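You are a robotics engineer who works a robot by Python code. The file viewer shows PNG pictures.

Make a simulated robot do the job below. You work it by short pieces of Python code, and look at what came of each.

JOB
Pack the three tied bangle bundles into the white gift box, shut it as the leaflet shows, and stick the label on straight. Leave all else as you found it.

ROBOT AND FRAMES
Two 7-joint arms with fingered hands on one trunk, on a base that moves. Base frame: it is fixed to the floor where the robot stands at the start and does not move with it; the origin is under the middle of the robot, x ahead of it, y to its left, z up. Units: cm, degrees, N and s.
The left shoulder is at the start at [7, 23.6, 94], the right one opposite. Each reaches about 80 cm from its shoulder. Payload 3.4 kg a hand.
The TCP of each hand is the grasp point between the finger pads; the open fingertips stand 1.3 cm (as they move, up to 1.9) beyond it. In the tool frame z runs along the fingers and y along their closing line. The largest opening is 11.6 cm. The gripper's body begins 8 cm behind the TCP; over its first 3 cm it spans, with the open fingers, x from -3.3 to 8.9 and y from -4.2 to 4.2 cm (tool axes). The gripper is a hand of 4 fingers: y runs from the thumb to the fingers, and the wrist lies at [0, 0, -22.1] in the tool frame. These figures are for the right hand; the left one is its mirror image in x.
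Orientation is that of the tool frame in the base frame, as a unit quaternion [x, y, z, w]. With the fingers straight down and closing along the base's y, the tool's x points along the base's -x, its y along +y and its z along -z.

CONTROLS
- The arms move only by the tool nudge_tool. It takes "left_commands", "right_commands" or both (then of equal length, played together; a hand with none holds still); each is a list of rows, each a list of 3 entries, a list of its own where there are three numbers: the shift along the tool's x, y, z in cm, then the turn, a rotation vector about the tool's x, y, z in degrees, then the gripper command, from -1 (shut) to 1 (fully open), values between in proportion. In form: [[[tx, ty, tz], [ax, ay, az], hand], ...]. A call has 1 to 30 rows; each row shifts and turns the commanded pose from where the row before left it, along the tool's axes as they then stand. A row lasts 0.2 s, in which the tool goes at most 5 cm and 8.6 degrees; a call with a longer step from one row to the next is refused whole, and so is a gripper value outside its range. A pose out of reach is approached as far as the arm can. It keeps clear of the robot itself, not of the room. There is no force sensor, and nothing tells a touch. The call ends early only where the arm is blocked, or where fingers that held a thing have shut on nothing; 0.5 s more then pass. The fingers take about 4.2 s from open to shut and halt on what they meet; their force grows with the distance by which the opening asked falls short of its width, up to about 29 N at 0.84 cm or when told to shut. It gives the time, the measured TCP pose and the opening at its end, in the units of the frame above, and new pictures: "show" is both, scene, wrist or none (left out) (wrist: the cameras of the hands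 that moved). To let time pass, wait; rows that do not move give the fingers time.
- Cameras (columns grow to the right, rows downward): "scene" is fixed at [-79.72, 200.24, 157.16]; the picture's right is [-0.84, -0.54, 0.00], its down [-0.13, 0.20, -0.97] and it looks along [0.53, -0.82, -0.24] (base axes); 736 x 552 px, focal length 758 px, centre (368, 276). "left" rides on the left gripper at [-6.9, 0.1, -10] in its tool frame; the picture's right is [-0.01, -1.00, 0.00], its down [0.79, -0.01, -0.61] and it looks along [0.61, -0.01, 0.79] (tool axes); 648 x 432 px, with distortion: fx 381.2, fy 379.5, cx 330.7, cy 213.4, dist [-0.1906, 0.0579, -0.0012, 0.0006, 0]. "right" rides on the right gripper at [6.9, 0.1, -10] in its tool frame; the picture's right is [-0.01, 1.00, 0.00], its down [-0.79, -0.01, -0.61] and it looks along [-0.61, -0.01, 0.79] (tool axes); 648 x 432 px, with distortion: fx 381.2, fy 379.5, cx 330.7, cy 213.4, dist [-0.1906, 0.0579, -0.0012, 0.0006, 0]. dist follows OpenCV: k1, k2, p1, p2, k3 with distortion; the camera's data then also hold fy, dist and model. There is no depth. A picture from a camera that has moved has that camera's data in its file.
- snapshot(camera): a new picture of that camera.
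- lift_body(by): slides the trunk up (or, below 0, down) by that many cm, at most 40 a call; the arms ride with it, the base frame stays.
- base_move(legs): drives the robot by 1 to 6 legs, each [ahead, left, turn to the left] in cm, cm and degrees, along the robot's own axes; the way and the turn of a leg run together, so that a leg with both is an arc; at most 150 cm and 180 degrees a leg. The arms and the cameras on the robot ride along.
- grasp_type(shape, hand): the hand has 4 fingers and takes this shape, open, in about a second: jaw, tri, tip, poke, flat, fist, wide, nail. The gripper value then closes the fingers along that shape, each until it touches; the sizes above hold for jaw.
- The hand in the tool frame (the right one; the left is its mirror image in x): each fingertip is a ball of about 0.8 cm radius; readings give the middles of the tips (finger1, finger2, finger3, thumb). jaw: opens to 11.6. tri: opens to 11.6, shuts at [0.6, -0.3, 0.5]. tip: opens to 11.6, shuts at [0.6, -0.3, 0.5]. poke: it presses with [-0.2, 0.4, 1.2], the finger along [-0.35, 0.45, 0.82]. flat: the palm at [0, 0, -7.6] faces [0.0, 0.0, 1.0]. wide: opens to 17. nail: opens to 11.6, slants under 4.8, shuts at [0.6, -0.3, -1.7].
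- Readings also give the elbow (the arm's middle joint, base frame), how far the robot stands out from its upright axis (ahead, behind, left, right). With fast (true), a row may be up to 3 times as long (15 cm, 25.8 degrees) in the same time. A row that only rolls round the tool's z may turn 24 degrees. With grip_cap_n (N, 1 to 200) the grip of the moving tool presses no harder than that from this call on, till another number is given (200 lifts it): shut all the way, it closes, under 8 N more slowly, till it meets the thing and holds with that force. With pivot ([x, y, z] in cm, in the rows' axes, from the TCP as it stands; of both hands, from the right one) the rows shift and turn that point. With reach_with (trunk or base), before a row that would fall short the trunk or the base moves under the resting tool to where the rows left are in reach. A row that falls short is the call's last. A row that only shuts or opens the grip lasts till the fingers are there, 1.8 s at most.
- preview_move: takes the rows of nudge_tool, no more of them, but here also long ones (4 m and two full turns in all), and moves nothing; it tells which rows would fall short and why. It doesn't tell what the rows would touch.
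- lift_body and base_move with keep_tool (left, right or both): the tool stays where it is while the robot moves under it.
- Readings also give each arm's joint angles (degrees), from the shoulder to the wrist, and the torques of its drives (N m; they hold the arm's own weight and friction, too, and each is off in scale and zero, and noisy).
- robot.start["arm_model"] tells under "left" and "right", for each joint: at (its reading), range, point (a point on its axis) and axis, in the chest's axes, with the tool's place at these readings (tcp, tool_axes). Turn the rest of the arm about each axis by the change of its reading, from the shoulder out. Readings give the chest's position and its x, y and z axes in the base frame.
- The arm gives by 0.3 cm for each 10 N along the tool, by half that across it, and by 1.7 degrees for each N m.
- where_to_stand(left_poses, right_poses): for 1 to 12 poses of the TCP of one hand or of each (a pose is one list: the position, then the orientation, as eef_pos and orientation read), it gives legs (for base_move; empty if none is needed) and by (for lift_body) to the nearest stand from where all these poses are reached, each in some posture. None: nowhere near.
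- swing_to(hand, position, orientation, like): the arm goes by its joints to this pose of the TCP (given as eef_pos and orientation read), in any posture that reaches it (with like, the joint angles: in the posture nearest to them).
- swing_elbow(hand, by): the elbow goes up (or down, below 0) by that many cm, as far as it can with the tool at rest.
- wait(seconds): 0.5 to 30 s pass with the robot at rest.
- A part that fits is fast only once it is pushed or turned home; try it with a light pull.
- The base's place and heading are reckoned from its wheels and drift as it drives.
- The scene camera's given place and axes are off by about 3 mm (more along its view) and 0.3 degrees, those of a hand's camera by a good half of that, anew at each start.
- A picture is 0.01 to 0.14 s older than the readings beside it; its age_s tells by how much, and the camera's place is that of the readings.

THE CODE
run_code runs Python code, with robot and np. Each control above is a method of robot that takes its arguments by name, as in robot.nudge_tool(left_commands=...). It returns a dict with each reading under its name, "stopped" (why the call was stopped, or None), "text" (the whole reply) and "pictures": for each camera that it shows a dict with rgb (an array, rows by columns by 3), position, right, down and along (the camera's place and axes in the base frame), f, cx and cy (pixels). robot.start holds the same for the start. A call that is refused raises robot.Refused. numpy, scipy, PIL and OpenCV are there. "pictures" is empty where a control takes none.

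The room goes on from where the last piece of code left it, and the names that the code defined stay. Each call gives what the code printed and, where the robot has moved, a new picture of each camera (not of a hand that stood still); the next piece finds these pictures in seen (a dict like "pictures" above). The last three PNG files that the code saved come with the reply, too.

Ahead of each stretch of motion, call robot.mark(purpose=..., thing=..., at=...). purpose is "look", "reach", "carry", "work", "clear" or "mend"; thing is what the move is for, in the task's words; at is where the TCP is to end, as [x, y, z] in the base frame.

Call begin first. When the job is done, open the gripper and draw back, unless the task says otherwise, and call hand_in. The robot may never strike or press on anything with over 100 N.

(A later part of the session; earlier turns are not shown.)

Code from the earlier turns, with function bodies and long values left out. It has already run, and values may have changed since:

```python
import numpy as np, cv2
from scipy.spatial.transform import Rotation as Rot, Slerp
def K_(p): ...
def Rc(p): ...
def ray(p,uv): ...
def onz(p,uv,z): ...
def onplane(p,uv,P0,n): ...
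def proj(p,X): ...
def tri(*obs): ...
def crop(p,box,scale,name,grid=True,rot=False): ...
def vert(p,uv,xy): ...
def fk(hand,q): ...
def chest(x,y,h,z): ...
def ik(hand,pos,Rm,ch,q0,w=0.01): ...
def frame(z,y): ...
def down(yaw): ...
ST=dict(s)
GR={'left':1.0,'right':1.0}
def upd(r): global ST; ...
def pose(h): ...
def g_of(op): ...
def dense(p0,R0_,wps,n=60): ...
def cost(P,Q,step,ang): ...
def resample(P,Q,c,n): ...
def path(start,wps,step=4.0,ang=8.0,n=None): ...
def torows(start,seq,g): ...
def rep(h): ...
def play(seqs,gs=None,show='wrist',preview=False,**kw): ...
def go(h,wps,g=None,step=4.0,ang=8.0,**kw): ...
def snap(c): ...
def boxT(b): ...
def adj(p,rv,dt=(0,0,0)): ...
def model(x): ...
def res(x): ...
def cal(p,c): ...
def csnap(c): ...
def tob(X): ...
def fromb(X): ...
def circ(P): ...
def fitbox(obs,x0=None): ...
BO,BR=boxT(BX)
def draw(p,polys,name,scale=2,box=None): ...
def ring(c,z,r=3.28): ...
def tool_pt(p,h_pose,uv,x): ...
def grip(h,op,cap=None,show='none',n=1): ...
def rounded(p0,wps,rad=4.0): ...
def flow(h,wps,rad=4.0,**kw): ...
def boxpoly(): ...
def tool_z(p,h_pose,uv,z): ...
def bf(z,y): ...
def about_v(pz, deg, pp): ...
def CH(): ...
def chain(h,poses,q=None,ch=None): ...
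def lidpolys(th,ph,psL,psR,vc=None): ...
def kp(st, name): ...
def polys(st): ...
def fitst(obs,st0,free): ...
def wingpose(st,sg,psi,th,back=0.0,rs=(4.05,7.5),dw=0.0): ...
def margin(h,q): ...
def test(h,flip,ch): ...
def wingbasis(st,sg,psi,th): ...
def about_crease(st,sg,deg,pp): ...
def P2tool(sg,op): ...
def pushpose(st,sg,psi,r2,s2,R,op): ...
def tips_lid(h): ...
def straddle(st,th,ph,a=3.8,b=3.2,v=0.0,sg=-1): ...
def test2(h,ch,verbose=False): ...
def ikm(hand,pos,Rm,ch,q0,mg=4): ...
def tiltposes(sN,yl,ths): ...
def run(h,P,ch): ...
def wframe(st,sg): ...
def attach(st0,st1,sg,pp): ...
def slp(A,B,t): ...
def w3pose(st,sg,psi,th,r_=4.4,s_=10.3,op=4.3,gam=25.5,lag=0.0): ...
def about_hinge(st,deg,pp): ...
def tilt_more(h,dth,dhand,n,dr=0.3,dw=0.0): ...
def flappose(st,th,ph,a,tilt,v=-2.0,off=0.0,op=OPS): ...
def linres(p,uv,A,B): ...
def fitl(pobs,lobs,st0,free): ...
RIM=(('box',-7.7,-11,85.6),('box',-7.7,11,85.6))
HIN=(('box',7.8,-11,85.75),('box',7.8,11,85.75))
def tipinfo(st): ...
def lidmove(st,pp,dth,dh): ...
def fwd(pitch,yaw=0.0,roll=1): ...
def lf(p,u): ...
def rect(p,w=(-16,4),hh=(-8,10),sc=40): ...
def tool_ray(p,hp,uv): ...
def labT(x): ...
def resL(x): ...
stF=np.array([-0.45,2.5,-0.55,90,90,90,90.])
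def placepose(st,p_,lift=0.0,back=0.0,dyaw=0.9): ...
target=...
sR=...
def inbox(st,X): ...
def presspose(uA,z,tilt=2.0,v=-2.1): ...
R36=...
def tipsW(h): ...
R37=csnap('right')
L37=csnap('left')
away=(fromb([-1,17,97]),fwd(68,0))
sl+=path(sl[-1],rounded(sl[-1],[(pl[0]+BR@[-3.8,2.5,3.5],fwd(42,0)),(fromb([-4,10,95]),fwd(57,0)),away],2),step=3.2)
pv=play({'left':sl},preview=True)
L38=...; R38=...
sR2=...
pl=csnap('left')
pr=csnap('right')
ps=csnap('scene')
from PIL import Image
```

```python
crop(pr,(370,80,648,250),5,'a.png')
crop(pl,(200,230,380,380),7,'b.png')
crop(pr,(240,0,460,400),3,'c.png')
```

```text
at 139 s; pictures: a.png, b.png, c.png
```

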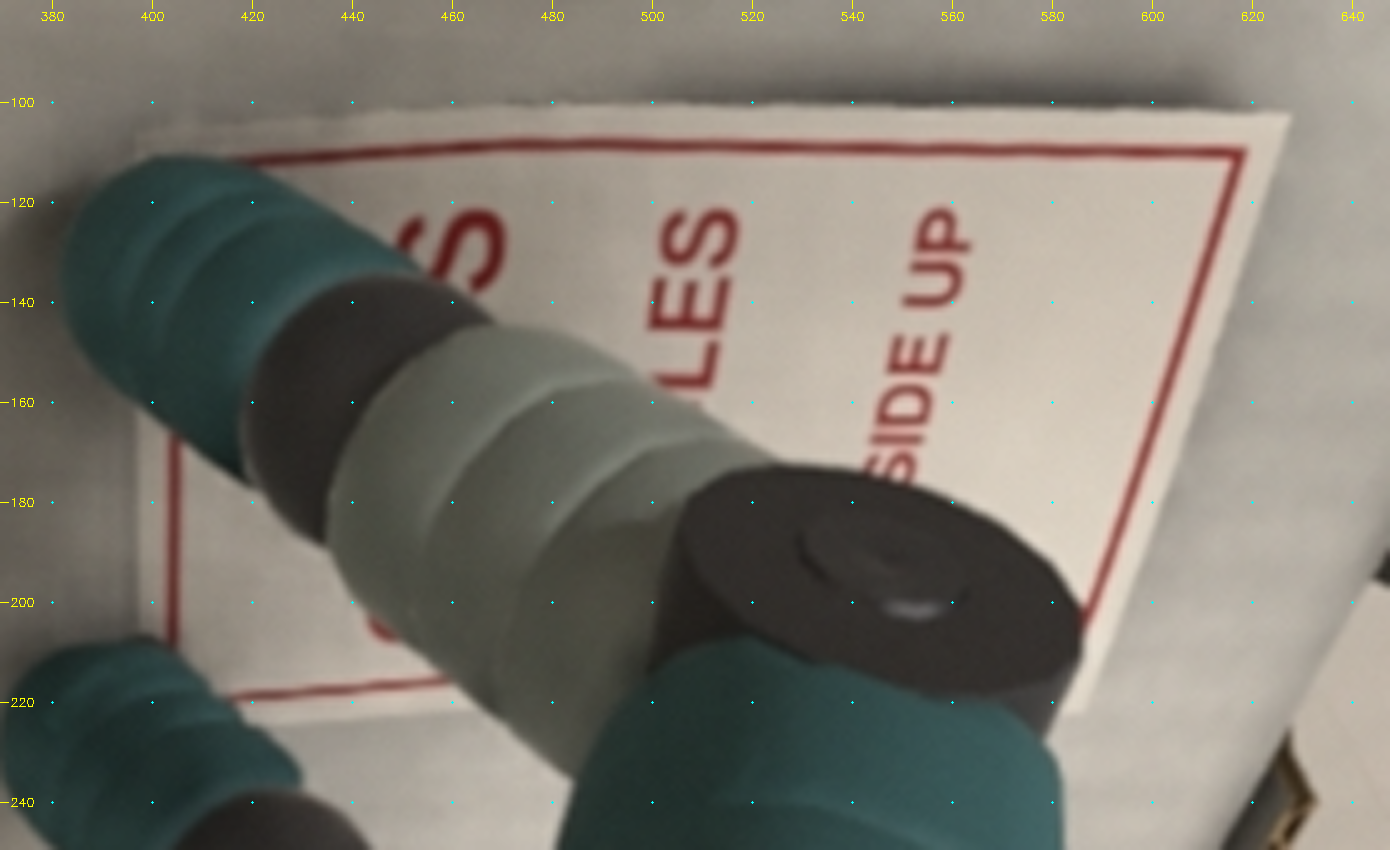

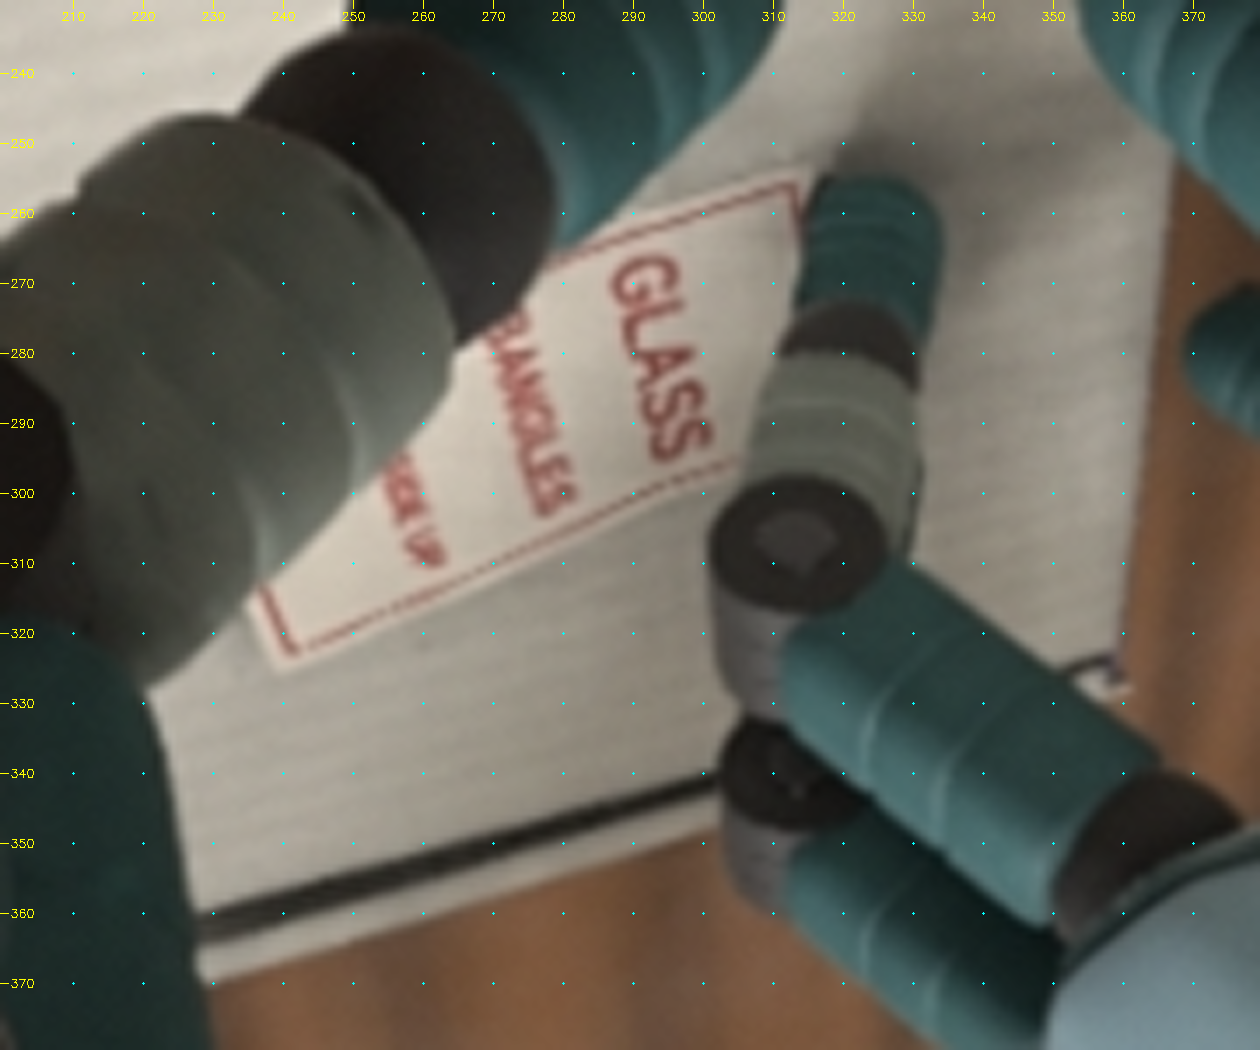

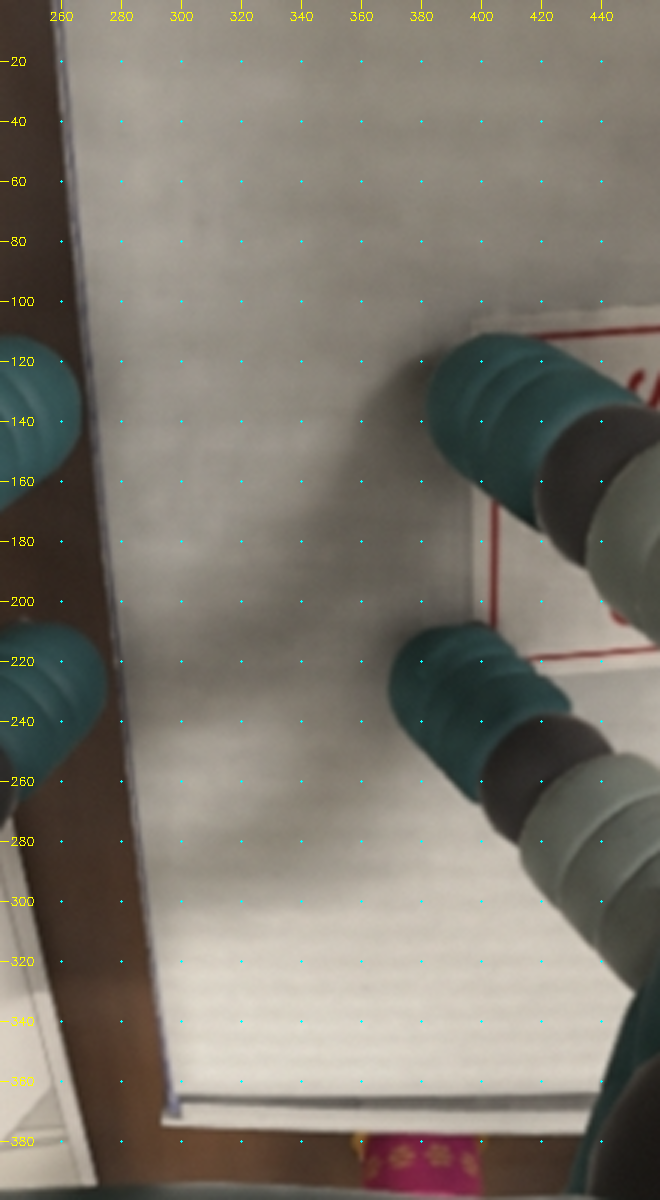

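```python
np.set_printoptions(precision=2,suppress=True)
def ib(p,uv,z=85.58,st=None): return inbox(sR2 if st is None else st,onz(p,uv,z))
for n,uv in dict(farR=(397,106),j1=(475,101),j2=(550,101),nearR=(627.5,102.5),nearL=(586,222),farE=(397,200),l1=(420,224),l2=(462,222),
   b1=(420,111.5),b2=(475,108.5),b3=(550,108.7),b4=(618,110),bf1=(404.5,170),bf2=(404,208),bl1=(417,219),bl2=(458,216),bn=(587,203),
   h1=(258,0),h2=(267,100),h3=(277.5,200),h4=(289,300),h5=(296.5,360),lc=(293.5,375),le=(430,378)).items(): print(n,ib(pr,uv))
print('left cam')
for n,uv in dict(farL=(315.5,253),nearR=(239,326),b1=(312.5,256),b2=(278,268.5),b3=(241.5,323),b4=(304,295.5),h1=(367,250),h2=(359,320),r1=(229,370),r2=(302,348.5),rc=(361,328)).items(): print(n,ib(pl,uv,st=stF))
print(ST.keys())
print(ST['right_torques'] if 'right_torques' in ST else None)
```

```text
farR [ 3.6  -4.58 85.58]
j1 [ 1.07 -4.9  85.58]
j2 [-1.5  -5.09 85.58]
nearR [-4.38 -5.29 85.58]
nearL [-4.94 -0.1  85.58]
farE [ 3.2  -0.87 85.58]
l1 [ 2.16  0.25 85.58]
l2 [ 0.48  0.09 85.58]
b1 [ 2.83 -4.43 85.58]
b2 [ 1.02 -4.64 85.58]
b3 [-1.59 -4.83 85.58]
b4 [-4.14 -5.   85.58]
bf1 [ 3.08 -2.19 85.58]
bf2 [ 2.89 -0.51 85.58]
bl1 [ 2.31  0.   85.58]
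bl2 [ 0.71 -0.21 85.58]
bn [-4.56 -1.06 85.58]
h1 [ 7.86 -7.78 85.58]
h2 [ 7.81 -4.69 85.58]
h3 [ 7.74 -0.7  85.58]
h4 [ 7.65  5.18 85.58]
h5 [ 7.57 10.61 85.58]
lc [ 7.86 12.4  85.58]
le [-0.49 12.3  85.58]
left cam
farL [ 2.77  0.51 85.58]
nearR [-4.3  -5.78 85.58]
b1 [ 2.52  0.27 85.58]
b2 [-0.35 -0.1  85.58]
b3 [-4.03 -5.47 85.58]
b4 [ 1.66 -4.19 85.58]
h1 [ 7.41 -0.74 85.58]
h2 [  7.36 -10.55  85.58]
r1 [ -6.29 -12.13  85.58]
r2 [  1.16 -12.3   85.58]
rc [  7.71 -12.14  85.58]
dict_keys(['stopped', 'text', 'time_s', 'left_eef_pos', 'left_orientation', 'left_opening', 'left_shape', 'left_fingertips', 'left_joint angles', 'left_joint torques', 'left_elbow', 'right_eef_pos', 'right_orientation', 'right_opening', 'right_shape', 'right_fingertips', 'right_joint angles', 'right_joint torques', 'right_elbow', 'trunk travel left (down, up)', 'robot x, y, heading', 'stands out', 'chest position', 'chest axes', 'pictures', 'arm_model', "left joints allow a turn about the tool's z of", "right joints allow a turn about the tool's z of", 'taken', 'left hand out of reach, approached as far as the arm can'])
None
at 139 s; pictures: none, as the robot has not moved
```

```python
G=globals()
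for k,v in list(G.items()):
    if isinstance(v,dict) and 'rgb' in v:
        print(k,v['rgb'].shape,np.round(tob(np.array(v['position'])),1), v.get('taken'))
    elif isinstance(v,dict) and 'pictures' in v and k not in('ST',):
        print('R',k,v.get('time_s'),list(v['pictures'].keys()))
print(ST['right_joint torques'],ST['right_fingertips'],ST['left_fingertips'])
import os,glob,time
print([(f,round(time.time()-os.path.getmtime(f))) for f in sorted(glob.glob('*.png'),key=os.path.getmtime)][-20:], os.getcwd())
```

```text
R s 0.0 ['scene', 'right', 'left']
p (432, 648, 3) [ -7.8  -5.9 103.1] None
S0 (552, 736, 3) [-97.5 248.8 157.2] None
R0 (432, 648, 3) [-35.6   1.  103.6] None
L0 (432, 648, 3) [ -7.8  25.1 102.9] None
R r 138.6 ['left']
L1 (432, 648, 3) [ -7.8  25.2 120.8] None
S1 (552, 736, 3) [-97.5 248.8 157.2] None
L2 (432, 648, 3) [-19.4  34.2 115.1] None
Sc (552, 736, 3) [-97.6 248.9 157.1] None
L2c (432, 648, 3) [-19.3  34.  115. ] None
R1c (432, 648, 3) [-35.6   1.  121.8] None
L3 (432, 648, 3) [-13.7  54.5 107.9] None
R3 (432, 648, 3) [-12.8 -22.6 121.9] None
S3 (552, 736, 3) [-97.6 248.9 157.1] None
L4 (432, 648, 3) [-9.1 50.6 93.5] None
L5 (432, 648, 3) [-5.   1.2 98.7] None
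L6 (432, 648, 3) [-7.4 65.5 92.6] None
L7 (432, 648, 3) [-0.9  0.8 98.1] None
L8 (432, 648, 3) [ 5.  50.5 92.1] None
L9 (432, 648, 3) [-0.6 12.9 98.8] None
L10 (432, 648, 3) [-0.6 13.1 89.9] None
R10 (432, 648, 3) [-12.9 -22.5 121.9] None
L11 (432, 648, 3) [ 12.3  25.9 114. ] None
R11 (432, 648, 3) [  7.5 -26.7 104.1] None
S11 (552, 736, 3) [-97.6 248.9 157.1] None
L12 (432, 648, 3) [ 12.2  26.  114. ] None
R12 (432, 648, 3) [  5.5 -21.  100.7] None
S12 (552, 736, 3) [-97.6 248.9 157.1] None
L13 (432, 648, 3) [ 12.2  26.  114. ] None
R13 (432, 648, 3) [  6.  -21.1  99. ] None
S13 (552, 736, 3) [-97.6 248.9 157.1] None
L14 (432, 648, 3) [ 12.3  26.  114. ] None
R14 (432, 648, 3) [ 13.1 -26.2 114.3] None
S14 (552, 736, 3) [-97.6 248.9 157.1] None
ps (552, 736, 3) [-97.6 248.9 157.1] None
L15 (432, 648, 3) [ 5.3 27.9 98.3] None
R15 (432, 648, 3) [  9.4 -25.6  98.6] None
L16 (432, 648, 3) [-7.6 18.6 98.1] None
R16 (432, 648, 3) [ -5.4 -18.8  98.1] None
S16 (552, 736, 3) [-97.6 248.9 157.1] None
L17 (432, 648, 3) [-9.5 13.9 98.2] None
R17 (432, 648, 3) [-10.1 -11.4  98.4] None
S17 (552, 736, 3) [-97.6 248.9 157.1] None
L18 (432, 648, 3) [-9.4 14.  98.1] None
R18 (432, 648, 3) [-10.  -11.1  98.5] None
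pl (432, 648, 3) [ -4.9  23.8 106.1] None
pr (432, 648, 3) [ 4.5 -6.5 97.4] None
L19 (432, 648, 3) [-9.5 12.5 98.1] None
R19 (432, 648, 3) [-7.1 -6.8 97.1] None
S19 (552, 736, 3) [-97.6 248.9 157.1] None
L20 (432, 648, 3) [ 11.5  23.4 112. ] None
R20 (432, 648, 3) [ 13.1 -21.  112.1] None
S20 (552, 736, 3) [-97.6 248.9 157.1] None
L21 (432, 648, 3) [ 12.3  19.6 106.4] None
R21 (432, 648, 3) [  9.1 -16.3 106.8] None
S21 (552, 736, 3) [-97.6 248.9 157.1] None
L22 (432, 648, 3) [  2.7  19.8 105.7] None
R22 (432, 648, 3) [ -0.1 -15.7 105.2] None
S22 (552, 736, 3) [-97.6 248.9 157.1] None
L23 (432, 648, 3) [ -0.3  20.  103.4] None
R23 (432, 648, 3) [ -3.1 -15.8 102.5] None
S23 (552, 736, 3) [-97.6 248.9 157.1] None
L24 (432, 648, 3) [ -2.5  20.  100.8] None
R24 (432, 648, 3) [ -4.2 -15.8  99.6] None
S24 (552, 736, 3) [-97.6 248.9 157.1] None
L25 (432, 648, 3) [ -2.5  20.1 100.6] None
R25 (432, 648, 3) [ -9.8  -5.4 106.7] None
S25 (552, 736, 3) [-97.6 248.9 157.1] None
L26 (432, 648, 3) [ -2.3  20.2 100.6] None
R26 (432, 648, 3) [ -7.8  -5.9 103.1] None
S26 (552, 736, 3) [-97.6 248.9 157.1] None
L27 (432, 648, 3) [ -2.2  21.1 100.9] None
R27 (432, 648, 3) [ -9.9  -5.9 100.8] None
S27 (552, 736, 3) [-97.6 248.9 157.1] None
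R28 (432, 648, 3) [-11.8  -5.8  98. ] None
S28 (552, 736, 3) [-97.6 248.9 157.1] None
L28 (432, 648, 3) [ -2.2  21.1 100.9] None
R29 (432, 648, 3) [-8.4 -5.9 98.1] None
S29 (552, 736, 3) [-97.6 248.9 157.1] None
R pv None []
R30 (432, 648, 3) [-7.1 -5.9 97.2] None
S30 (552, 736, 3) [-97.6 248.9 157.1] None
L30 (432, 648, 3) [ 2.8 74.4 96.6] None
R31 (432, 648, 3) [ -0.2 -15.3 106.9] None
S31 (552, 736, 3) [-97.6 248.9 157.1] None
L31 (432, 648, 3) [11.1 75.4 88.6] None
S32 (552, 736, 3) [-97.6 248.9 157.1] None
L32 (432, 648, 3) [10.  74.9 89.5] None
S33 (552, 736, 3) [-97.6 248.9 157.1] None
L33 (432, 648, 3) [11.6 75.3 89.1] None
S34 (552, 736, 3) [-97.6 248.9 157.1] None
L34 (432, 648, 3) [ 8.2 74.8 94.3] None
R35 (432, 648, 3) [ -0.2 -15.2 106.8] None
S35 (552, 736, 3) [-97.6 248.9 157.1] None
L35 (432, 648, 3) [-10.7   7.2  96.9] None
R36 (432, 648, 3) [  4.1  -6.4 100.8] None
S36 (552, 736, 3) [-97.6 248.9 157.1] None
L36 (432, 648, 3) [-11.    7.3  94.2] None
R37 (432, 648, 3) [ 4.6 -6.5 97.2] None
L37 (432, 648, 3) [-10.9   7.2  94. ] None
R38 (432, 648, 3) [ 4.5 -6.5 97.4] None
L38 (432, 648, 3) [ -4.9  23.8 106.1] None
[8.35, -1.21, 3.84, -0.35, -0.29, -1.11, 0.15] [[1.89, 2.6, 0.49], [-1.85, 2.36, 0.43], [-1.92, -2.52, 0.45], [1.8, -2.48, 0.47]] [[-1.88, 1.59, 0.43], [1.92, 1.54, 0.52], [1.93, -1.48, 0.54], [-1.83, -1.61, 0.39]]
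[('l.png', 42), ('r.png', 42), ('s.png', 42), ('a.png', 35), ('b.png', 34), ('c.png', 34)] /workdir/runs/start0
at 139 s; pictures: none, as the robot has not moved
```

```python
crop(R36,(300,60,648,300),4,'a.png')
crop(R37,(330,60,648,280),4,'b.png')
crop(L37,(150,60,500,400),3,'c.png')
```

```text
at 139 s; pictures: a.png, b.png, c.png
```

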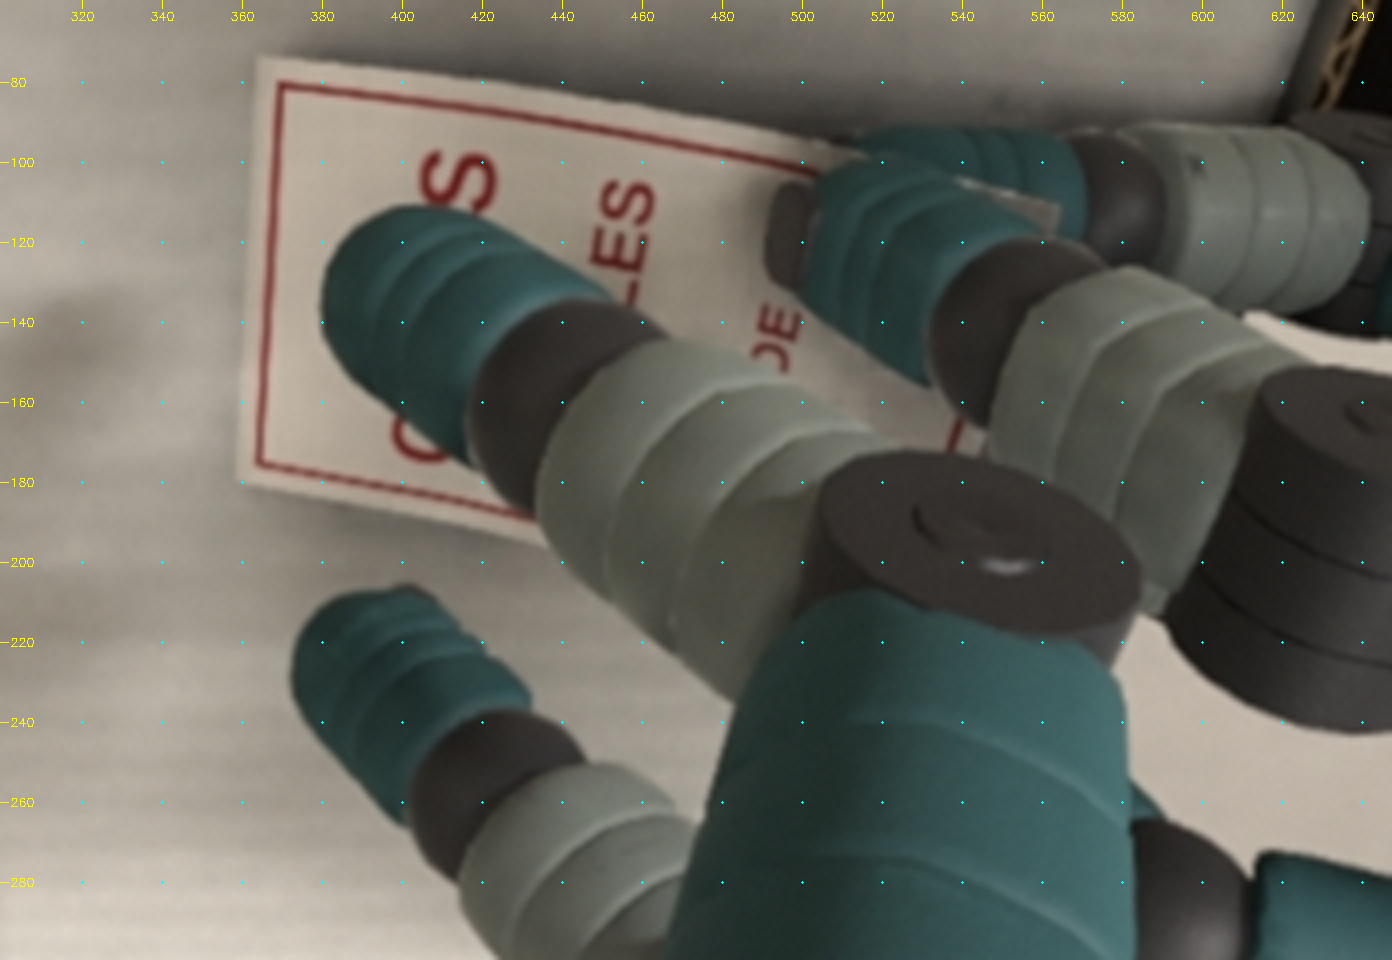

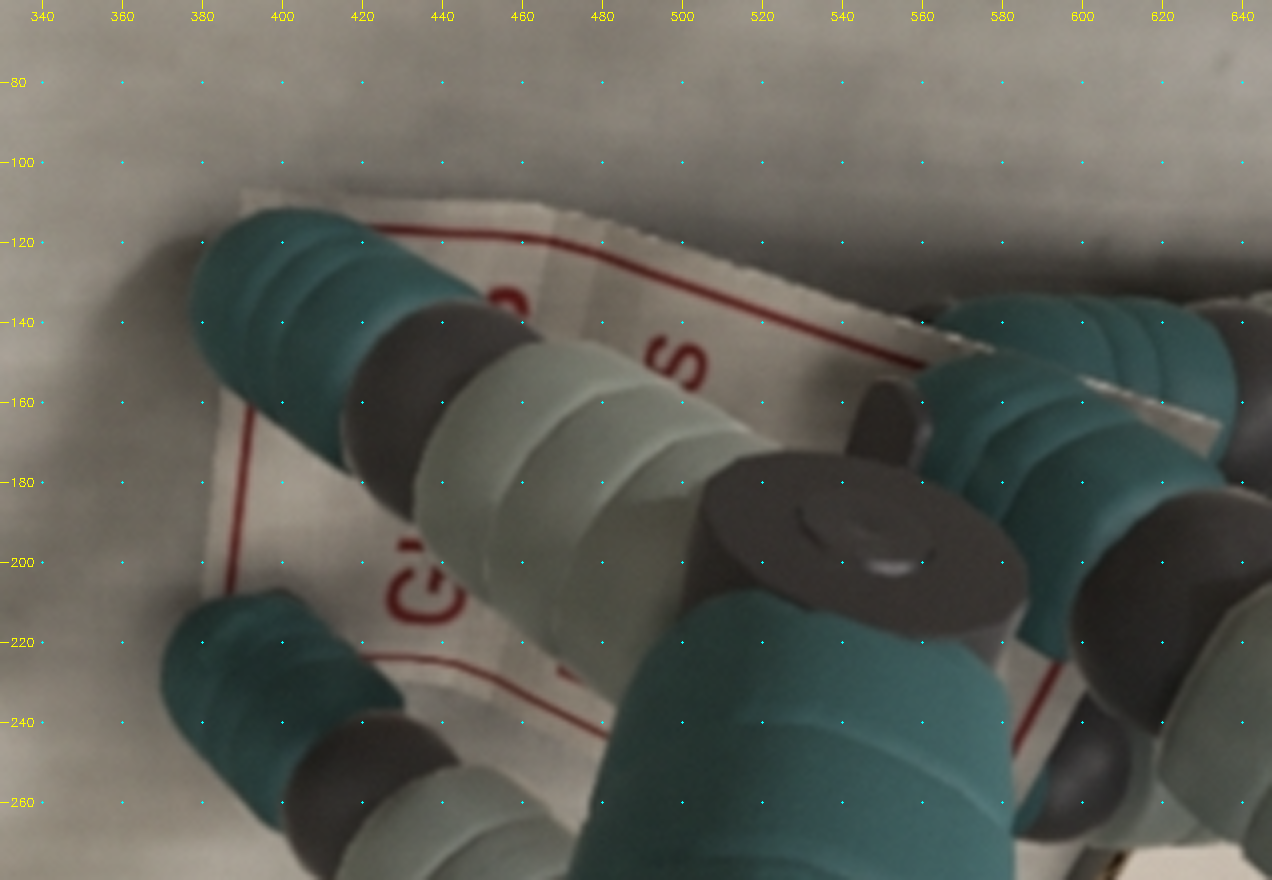

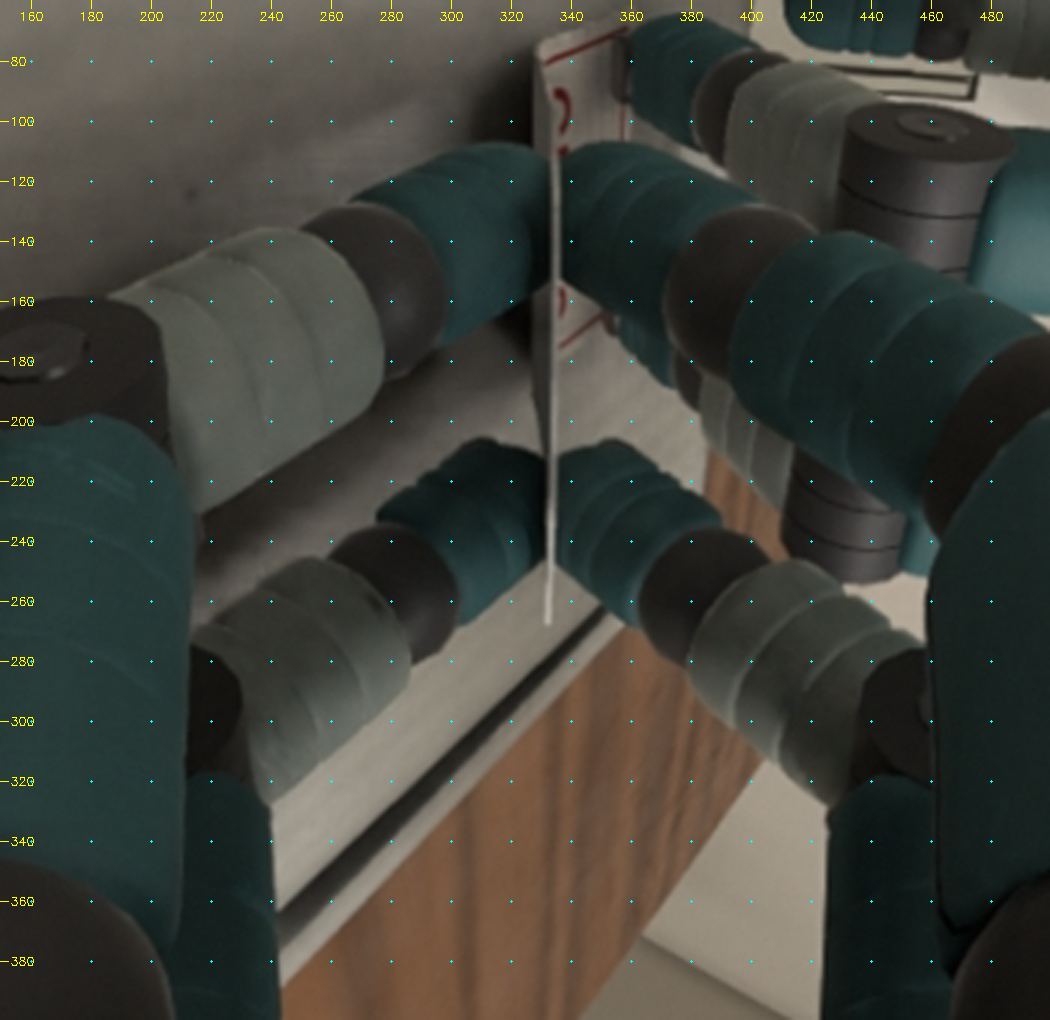

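```python
sN=np.array(sR2,float); sN[:3]=[-0.56,2.75,-0.4]
def vpose(u,v,z,dyaw=0.0,st=None):
    st=sN if st is None else st
    R=Rot.from_euler('z',st[2]+dyaw,degrees=True).as_matrix()@bf([0,0,-1],[-1,0,0])
    return kp(st,('box',u,v,z))-R@[0,0,.47],R
p0,R0_=pose('right')
T=vpose(-0.6,-8.3,88.2)
seq=[(p0+[0,0,.8],R0_),(p0+[0,0,1.7]+0.06*(T[0]-p0)*[1,1,0],R0_)]
seq+=path(seq[-1],[T],2.2,4)
print(len(seq))
robot.mark(purpose='mend',thing='label',at=list(map(float,T[0])))
rows=torows(pose('right'),seq,GR['right'])
for i in range(2,len(rows)): rows[i][2]=g_of(5.0)
r=upd(robot.nudge_tool(right_commands=rows));GR['right']=g_of(5.0)
print(r['stopped'],pose('right')[0]-T[0],[inbox(sN,x) for x in tipsW('right')],ST['right_joint torques'],ST['right_opening'])
R39=csnap('right');L39=csnap('left')
crop(R39,(180,150,520,370),4,'a.png')
crop(L39,(200,230,380,380),7,'b.png')
```

```text
6
None [ 0.25  0.12 -0.35] [array([ -3.63, -10.11,  87.77]), array([-3.64, -6.35, 87.79]), array([ 2.93, -6.32, 87.84]), array([  2.93, -10.  ,  87.81])] [10.51, 0.05, 7.01, -0.25, 0.03, 0.14, 0.07] 4.87
at 140 s; pictures: scene, right, a.png, b.png
```

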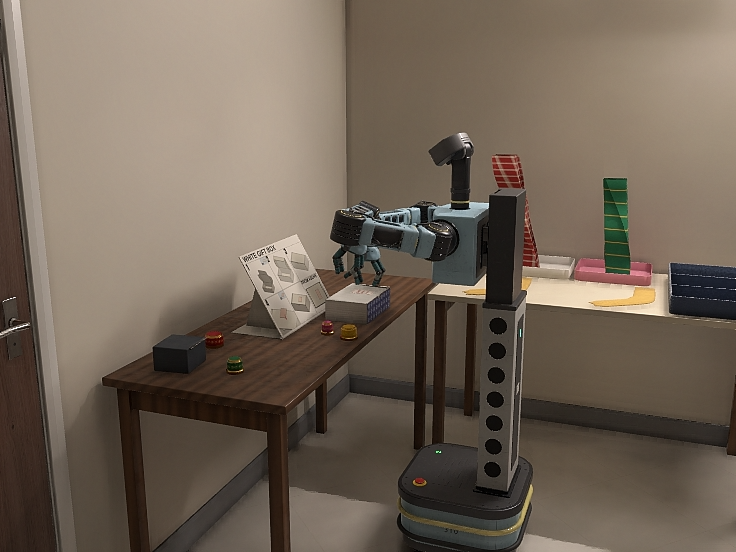

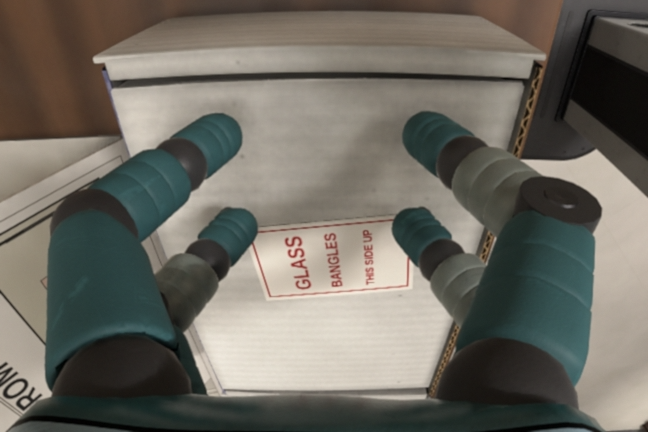

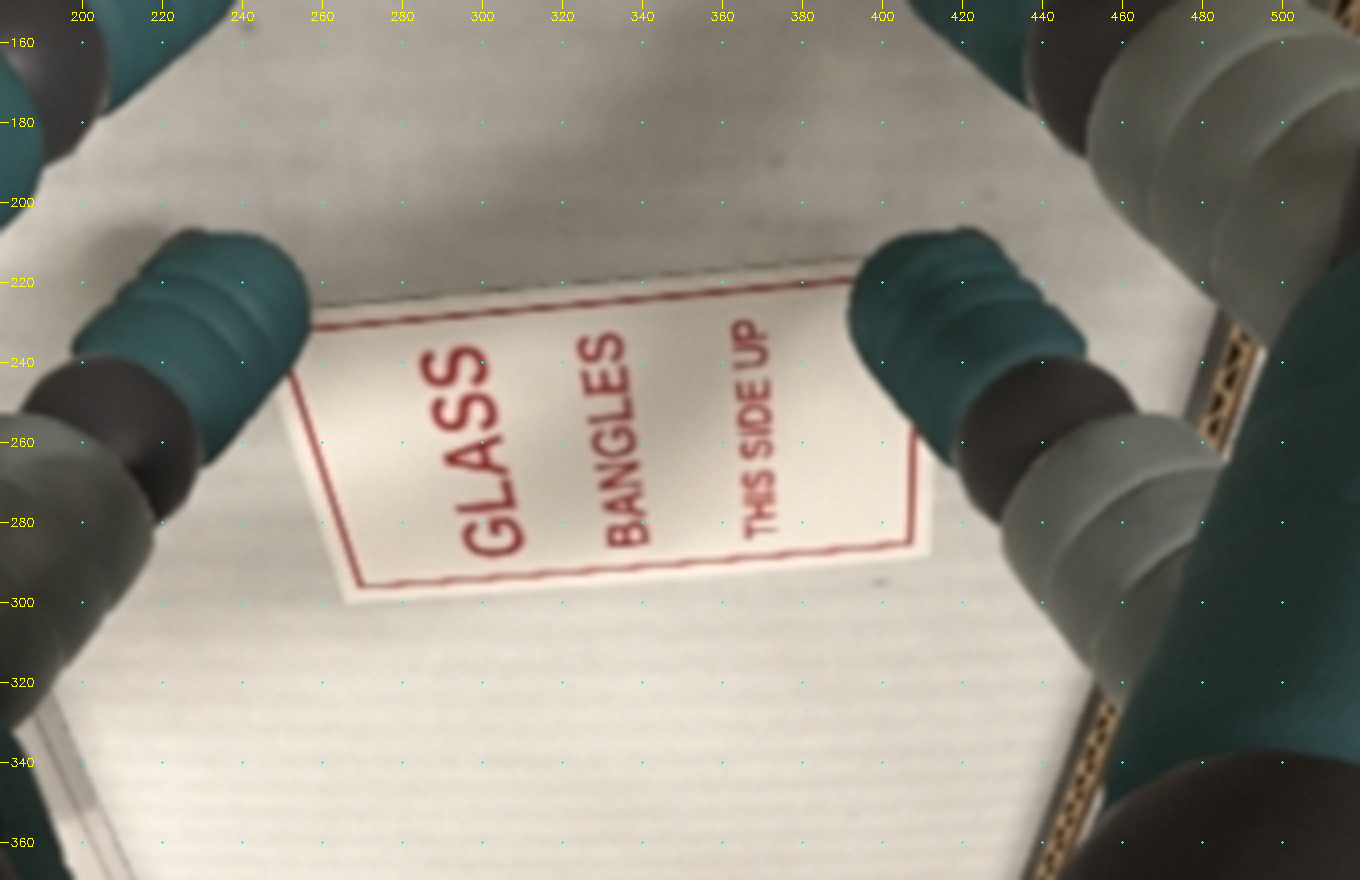

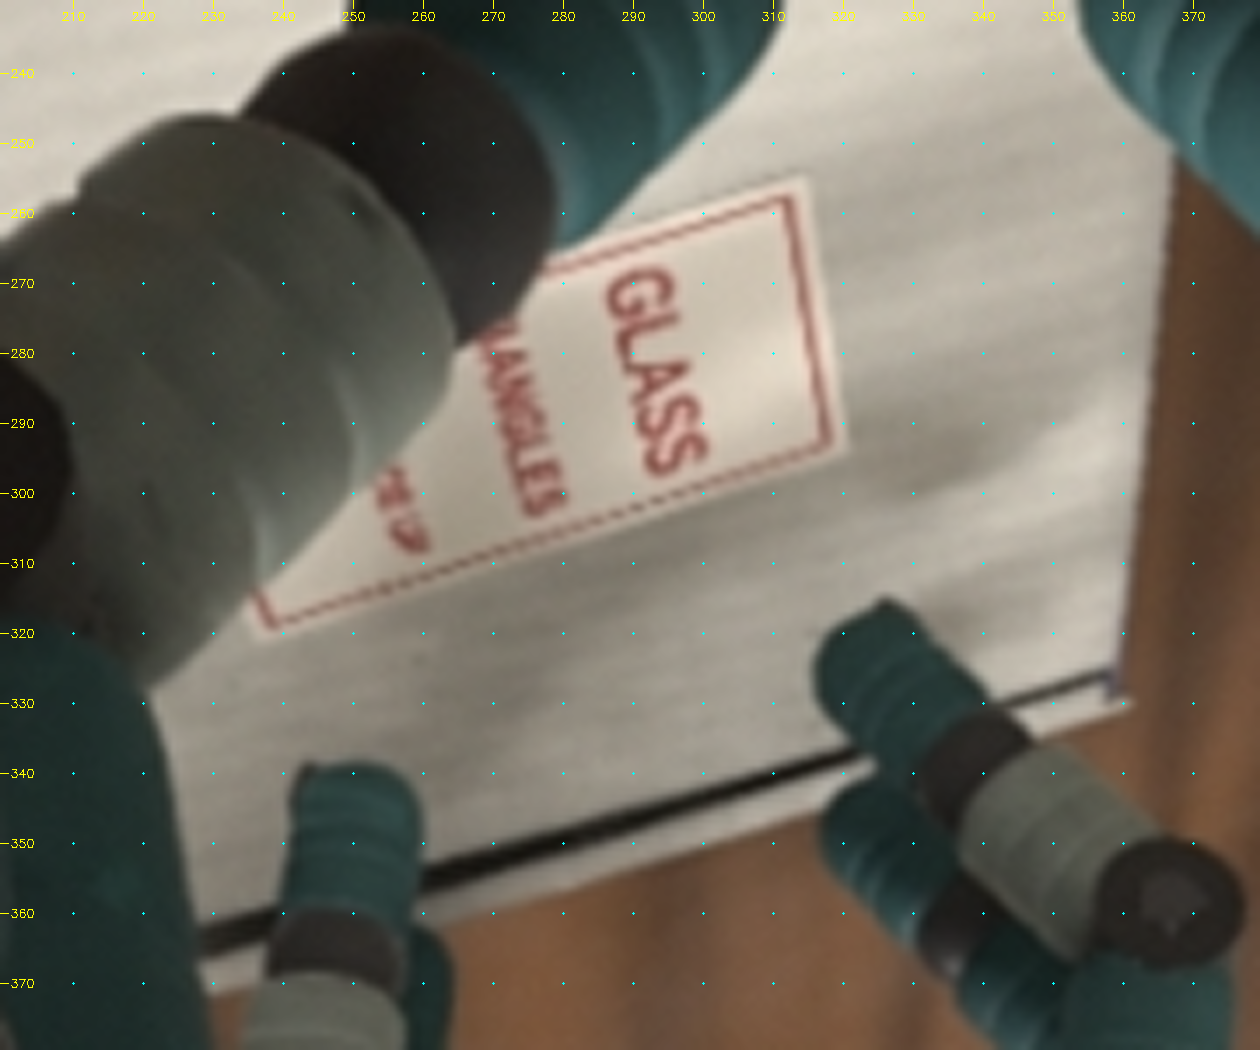

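```python
crop(R39,(70,20,200,120),8,'a.png')
crop(R39,(470,20,600,120),8,'b.png')
crop(R39,(190,340,470,420),5,'c.png')
for n,uv in dict(farL=(265.7,300),nearL=(411.5,288),bFL=(269.8,296),bNL=(407,285),bR1=(258,231.5),bR2=(392,219),bF=(252,242),eR1=(258,226),eR2=(390,214)).items(): print(n,ib(R39,uv,st=sN))
for n,uv in dict(farL=(314.5,254.5),farR=(321,294.3),nearR=(236,321.3),bFL=(311.8,257.8),bFR=(317.7,293),bNR=(238.5,318.8)).items(): print(n,ib(L39,uv,st=stF))
print(RIM,HIN)
```

```text
farL [ 3.07  0.55 85.58]
nearL [-4.48 -0.5  85.58]
bFL [ 2.81  0.21 85.58]
bNL [-4.22 -0.73 85.58]
bR1 [ 2.84 -4.25 85.58]
bR2 [-3.04 -5.   85.58]
bF [ 3.2  -3.61 85.58]
eR1 [ 2.8  -4.57 85.58]
eR2 [-2.93 -5.28 85.58]
farL [ 2.79  0.46 85.58]
farR [ 3.33 -4.58 85.58]
nearR [-4.3  -4.94 85.58]
bFL [ 2.56  0.18 85.58]
bFR [ 3.03 -4.27 85.58]
bNR [-4.05 -4.71 85.58]
(('box', -7.7, -11, 85.6), ('box', -7.7, 11, 85.6)) (('box', 7.8, -11, 85.75), ('box', 7.8, 11, 85.75))
at 140 s; pictures: a.png, b.png, c.png
```

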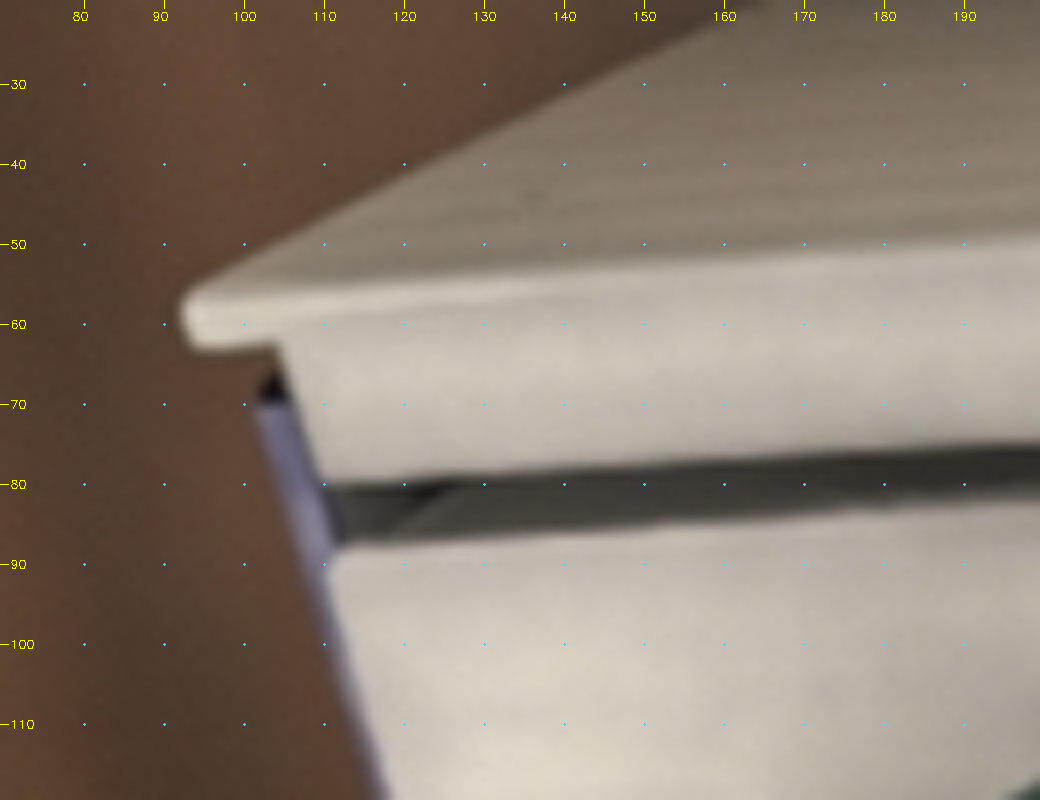

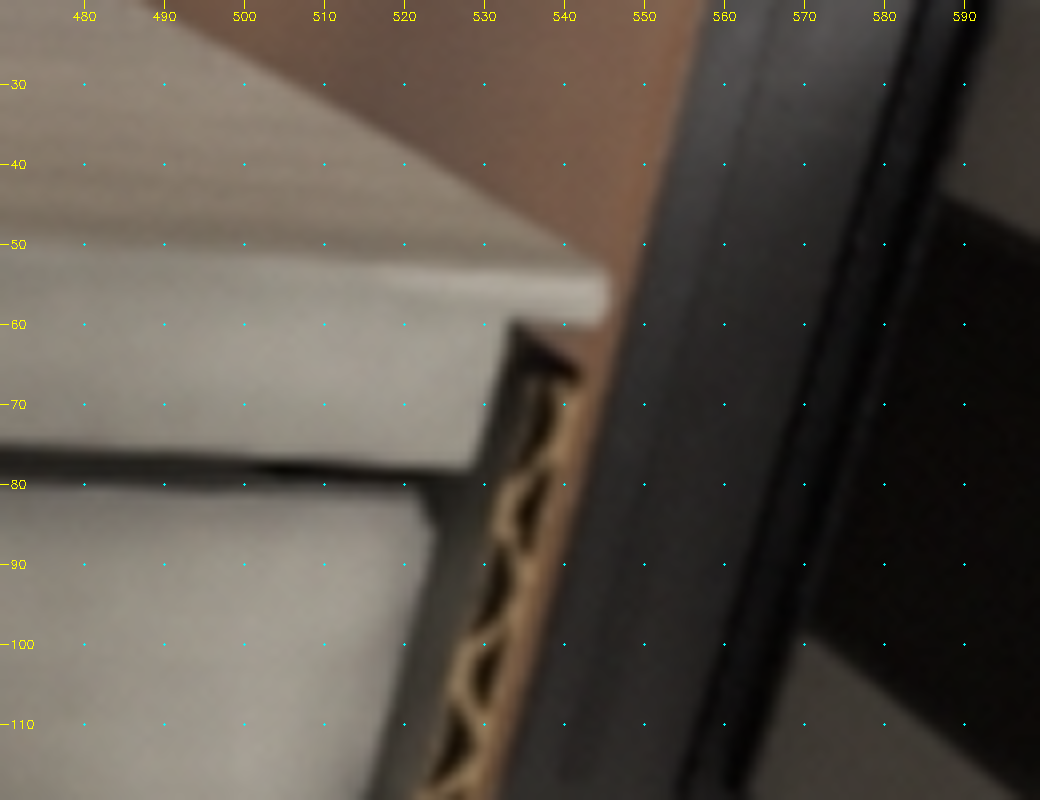

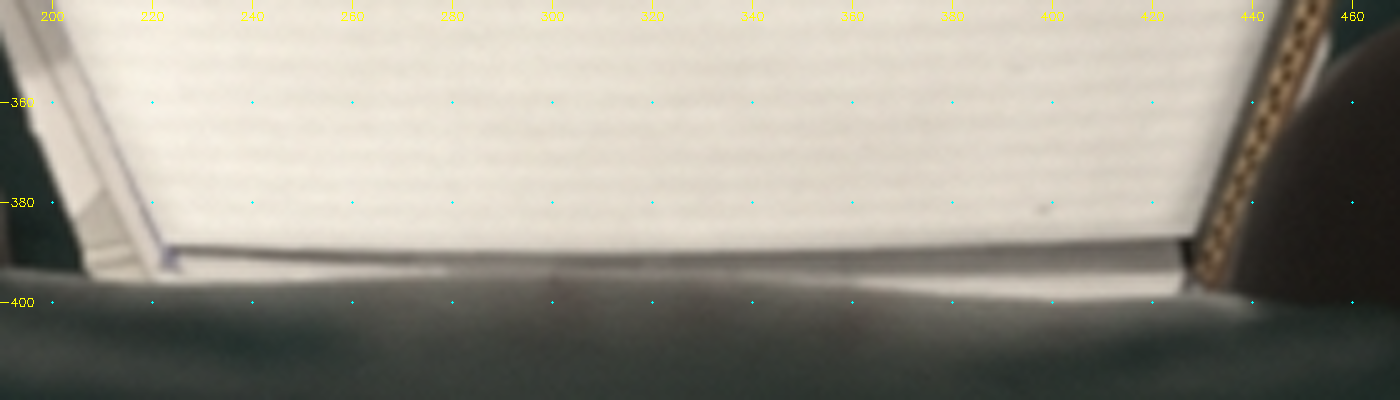

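```python
print('rim',ib(R39,(91.7,57),85.6,sN),ib(R39,(546,53.3),85.6,sN))
print('rim inner',ib(R39,(110,80.3),85.6,sN),ib(R39,(528.7,78.3),85.6,sN),ib(R39,(426,393.7),85.6,sN),ib(R39,(225,391),85.6,sN))
for nm,(a,b_) in dict(hinge=((111,88),(224,388.5)),front=((521.5,81),(428,387)),mid=((320,77.5),(320,390))).items():
    for z in (85.8,85.6,85.4,85.2,85.0):
        A,B=ib(R39,a,z,sN),ib(R39,b_,z,sN);print(nm,z,A,B,round(B[1]-A[1],2))
# spots on the lid seen from two right-camera poses
for a,b_ in [((241.5,156.3),None)]: pass
crop(R39,(200,90,480,240),5,'a.png')
crop(pr,(250,0,648,110),3,'b.png')
```

```text
rim [  7.97 -12.27  85.6 ] [ -7.77 -12.25  85.6 ]
rim inner [  7.52 -11.37  85.6 ] [ -7.37 -11.34  85.6 ] [-7.25 11.42 85.6 ] [ 7.55 11.48 85.6 ]
hinge 85.8 [  7.45 -11.14  85.8 ] [ 7.41 10.66 85.8 ] 21.8
hinge 85.6 [  7.58 -11.08  85.6 ] [ 7.54 11.07 85.6 ] 22.15
hinge 85.4 [  7.71 -11.02  85.4 ] [ 7.67 11.48 85.4 ] 22.5
hinge 85.2 [  7.84 -10.95  85.2 ] [ 7.8  11.89 85.2 ] 22.84
hinge 85.0 [  7.97 -10.89  85.  ] [ 7.93 12.31 85.  ] 23.19
front 85.8 [ -7.03 -11.29  85.8 ] [-7.1   9.95 85.8 ] 21.24
front 85.6 [ -7.13 -11.23  85.6 ] [-7.2  10.35 85.6 ] 21.57
front 85.4 [ -7.23 -11.16  85.4 ] [-7.31 10.75 85.4 ] 21.91
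front 85.2 [ -7.33 -11.1   85.2 ] [-7.41 11.15 85.2 ] 22.25
front 85.0 [ -7.43 -11.04  85.  ] [-7.51 11.55 85.  ] 22.59
mid 85.8 [ -0.1  -11.21  85.8 ] [ 0.46 10.29 85.8 ] 21.5
mid 85.6 [ -0.09 -11.15  85.6 ] [ 0.47 10.7  85.6 ] 21.84
mid 85.4 [ -0.08 -11.08  85.4 ] [ 0.49 11.1  85.4 ] 22.19
mid 85.2 [ -0.07 -11.02  85.2 ] [ 0.51 11.51 85.2 ] 22.53
mid 85.0 [ -0.06 -10.96  85.  ] [ 0.53 11.92 85.  ] 22.87
at 140 s; pictures: a.png, b.png
```

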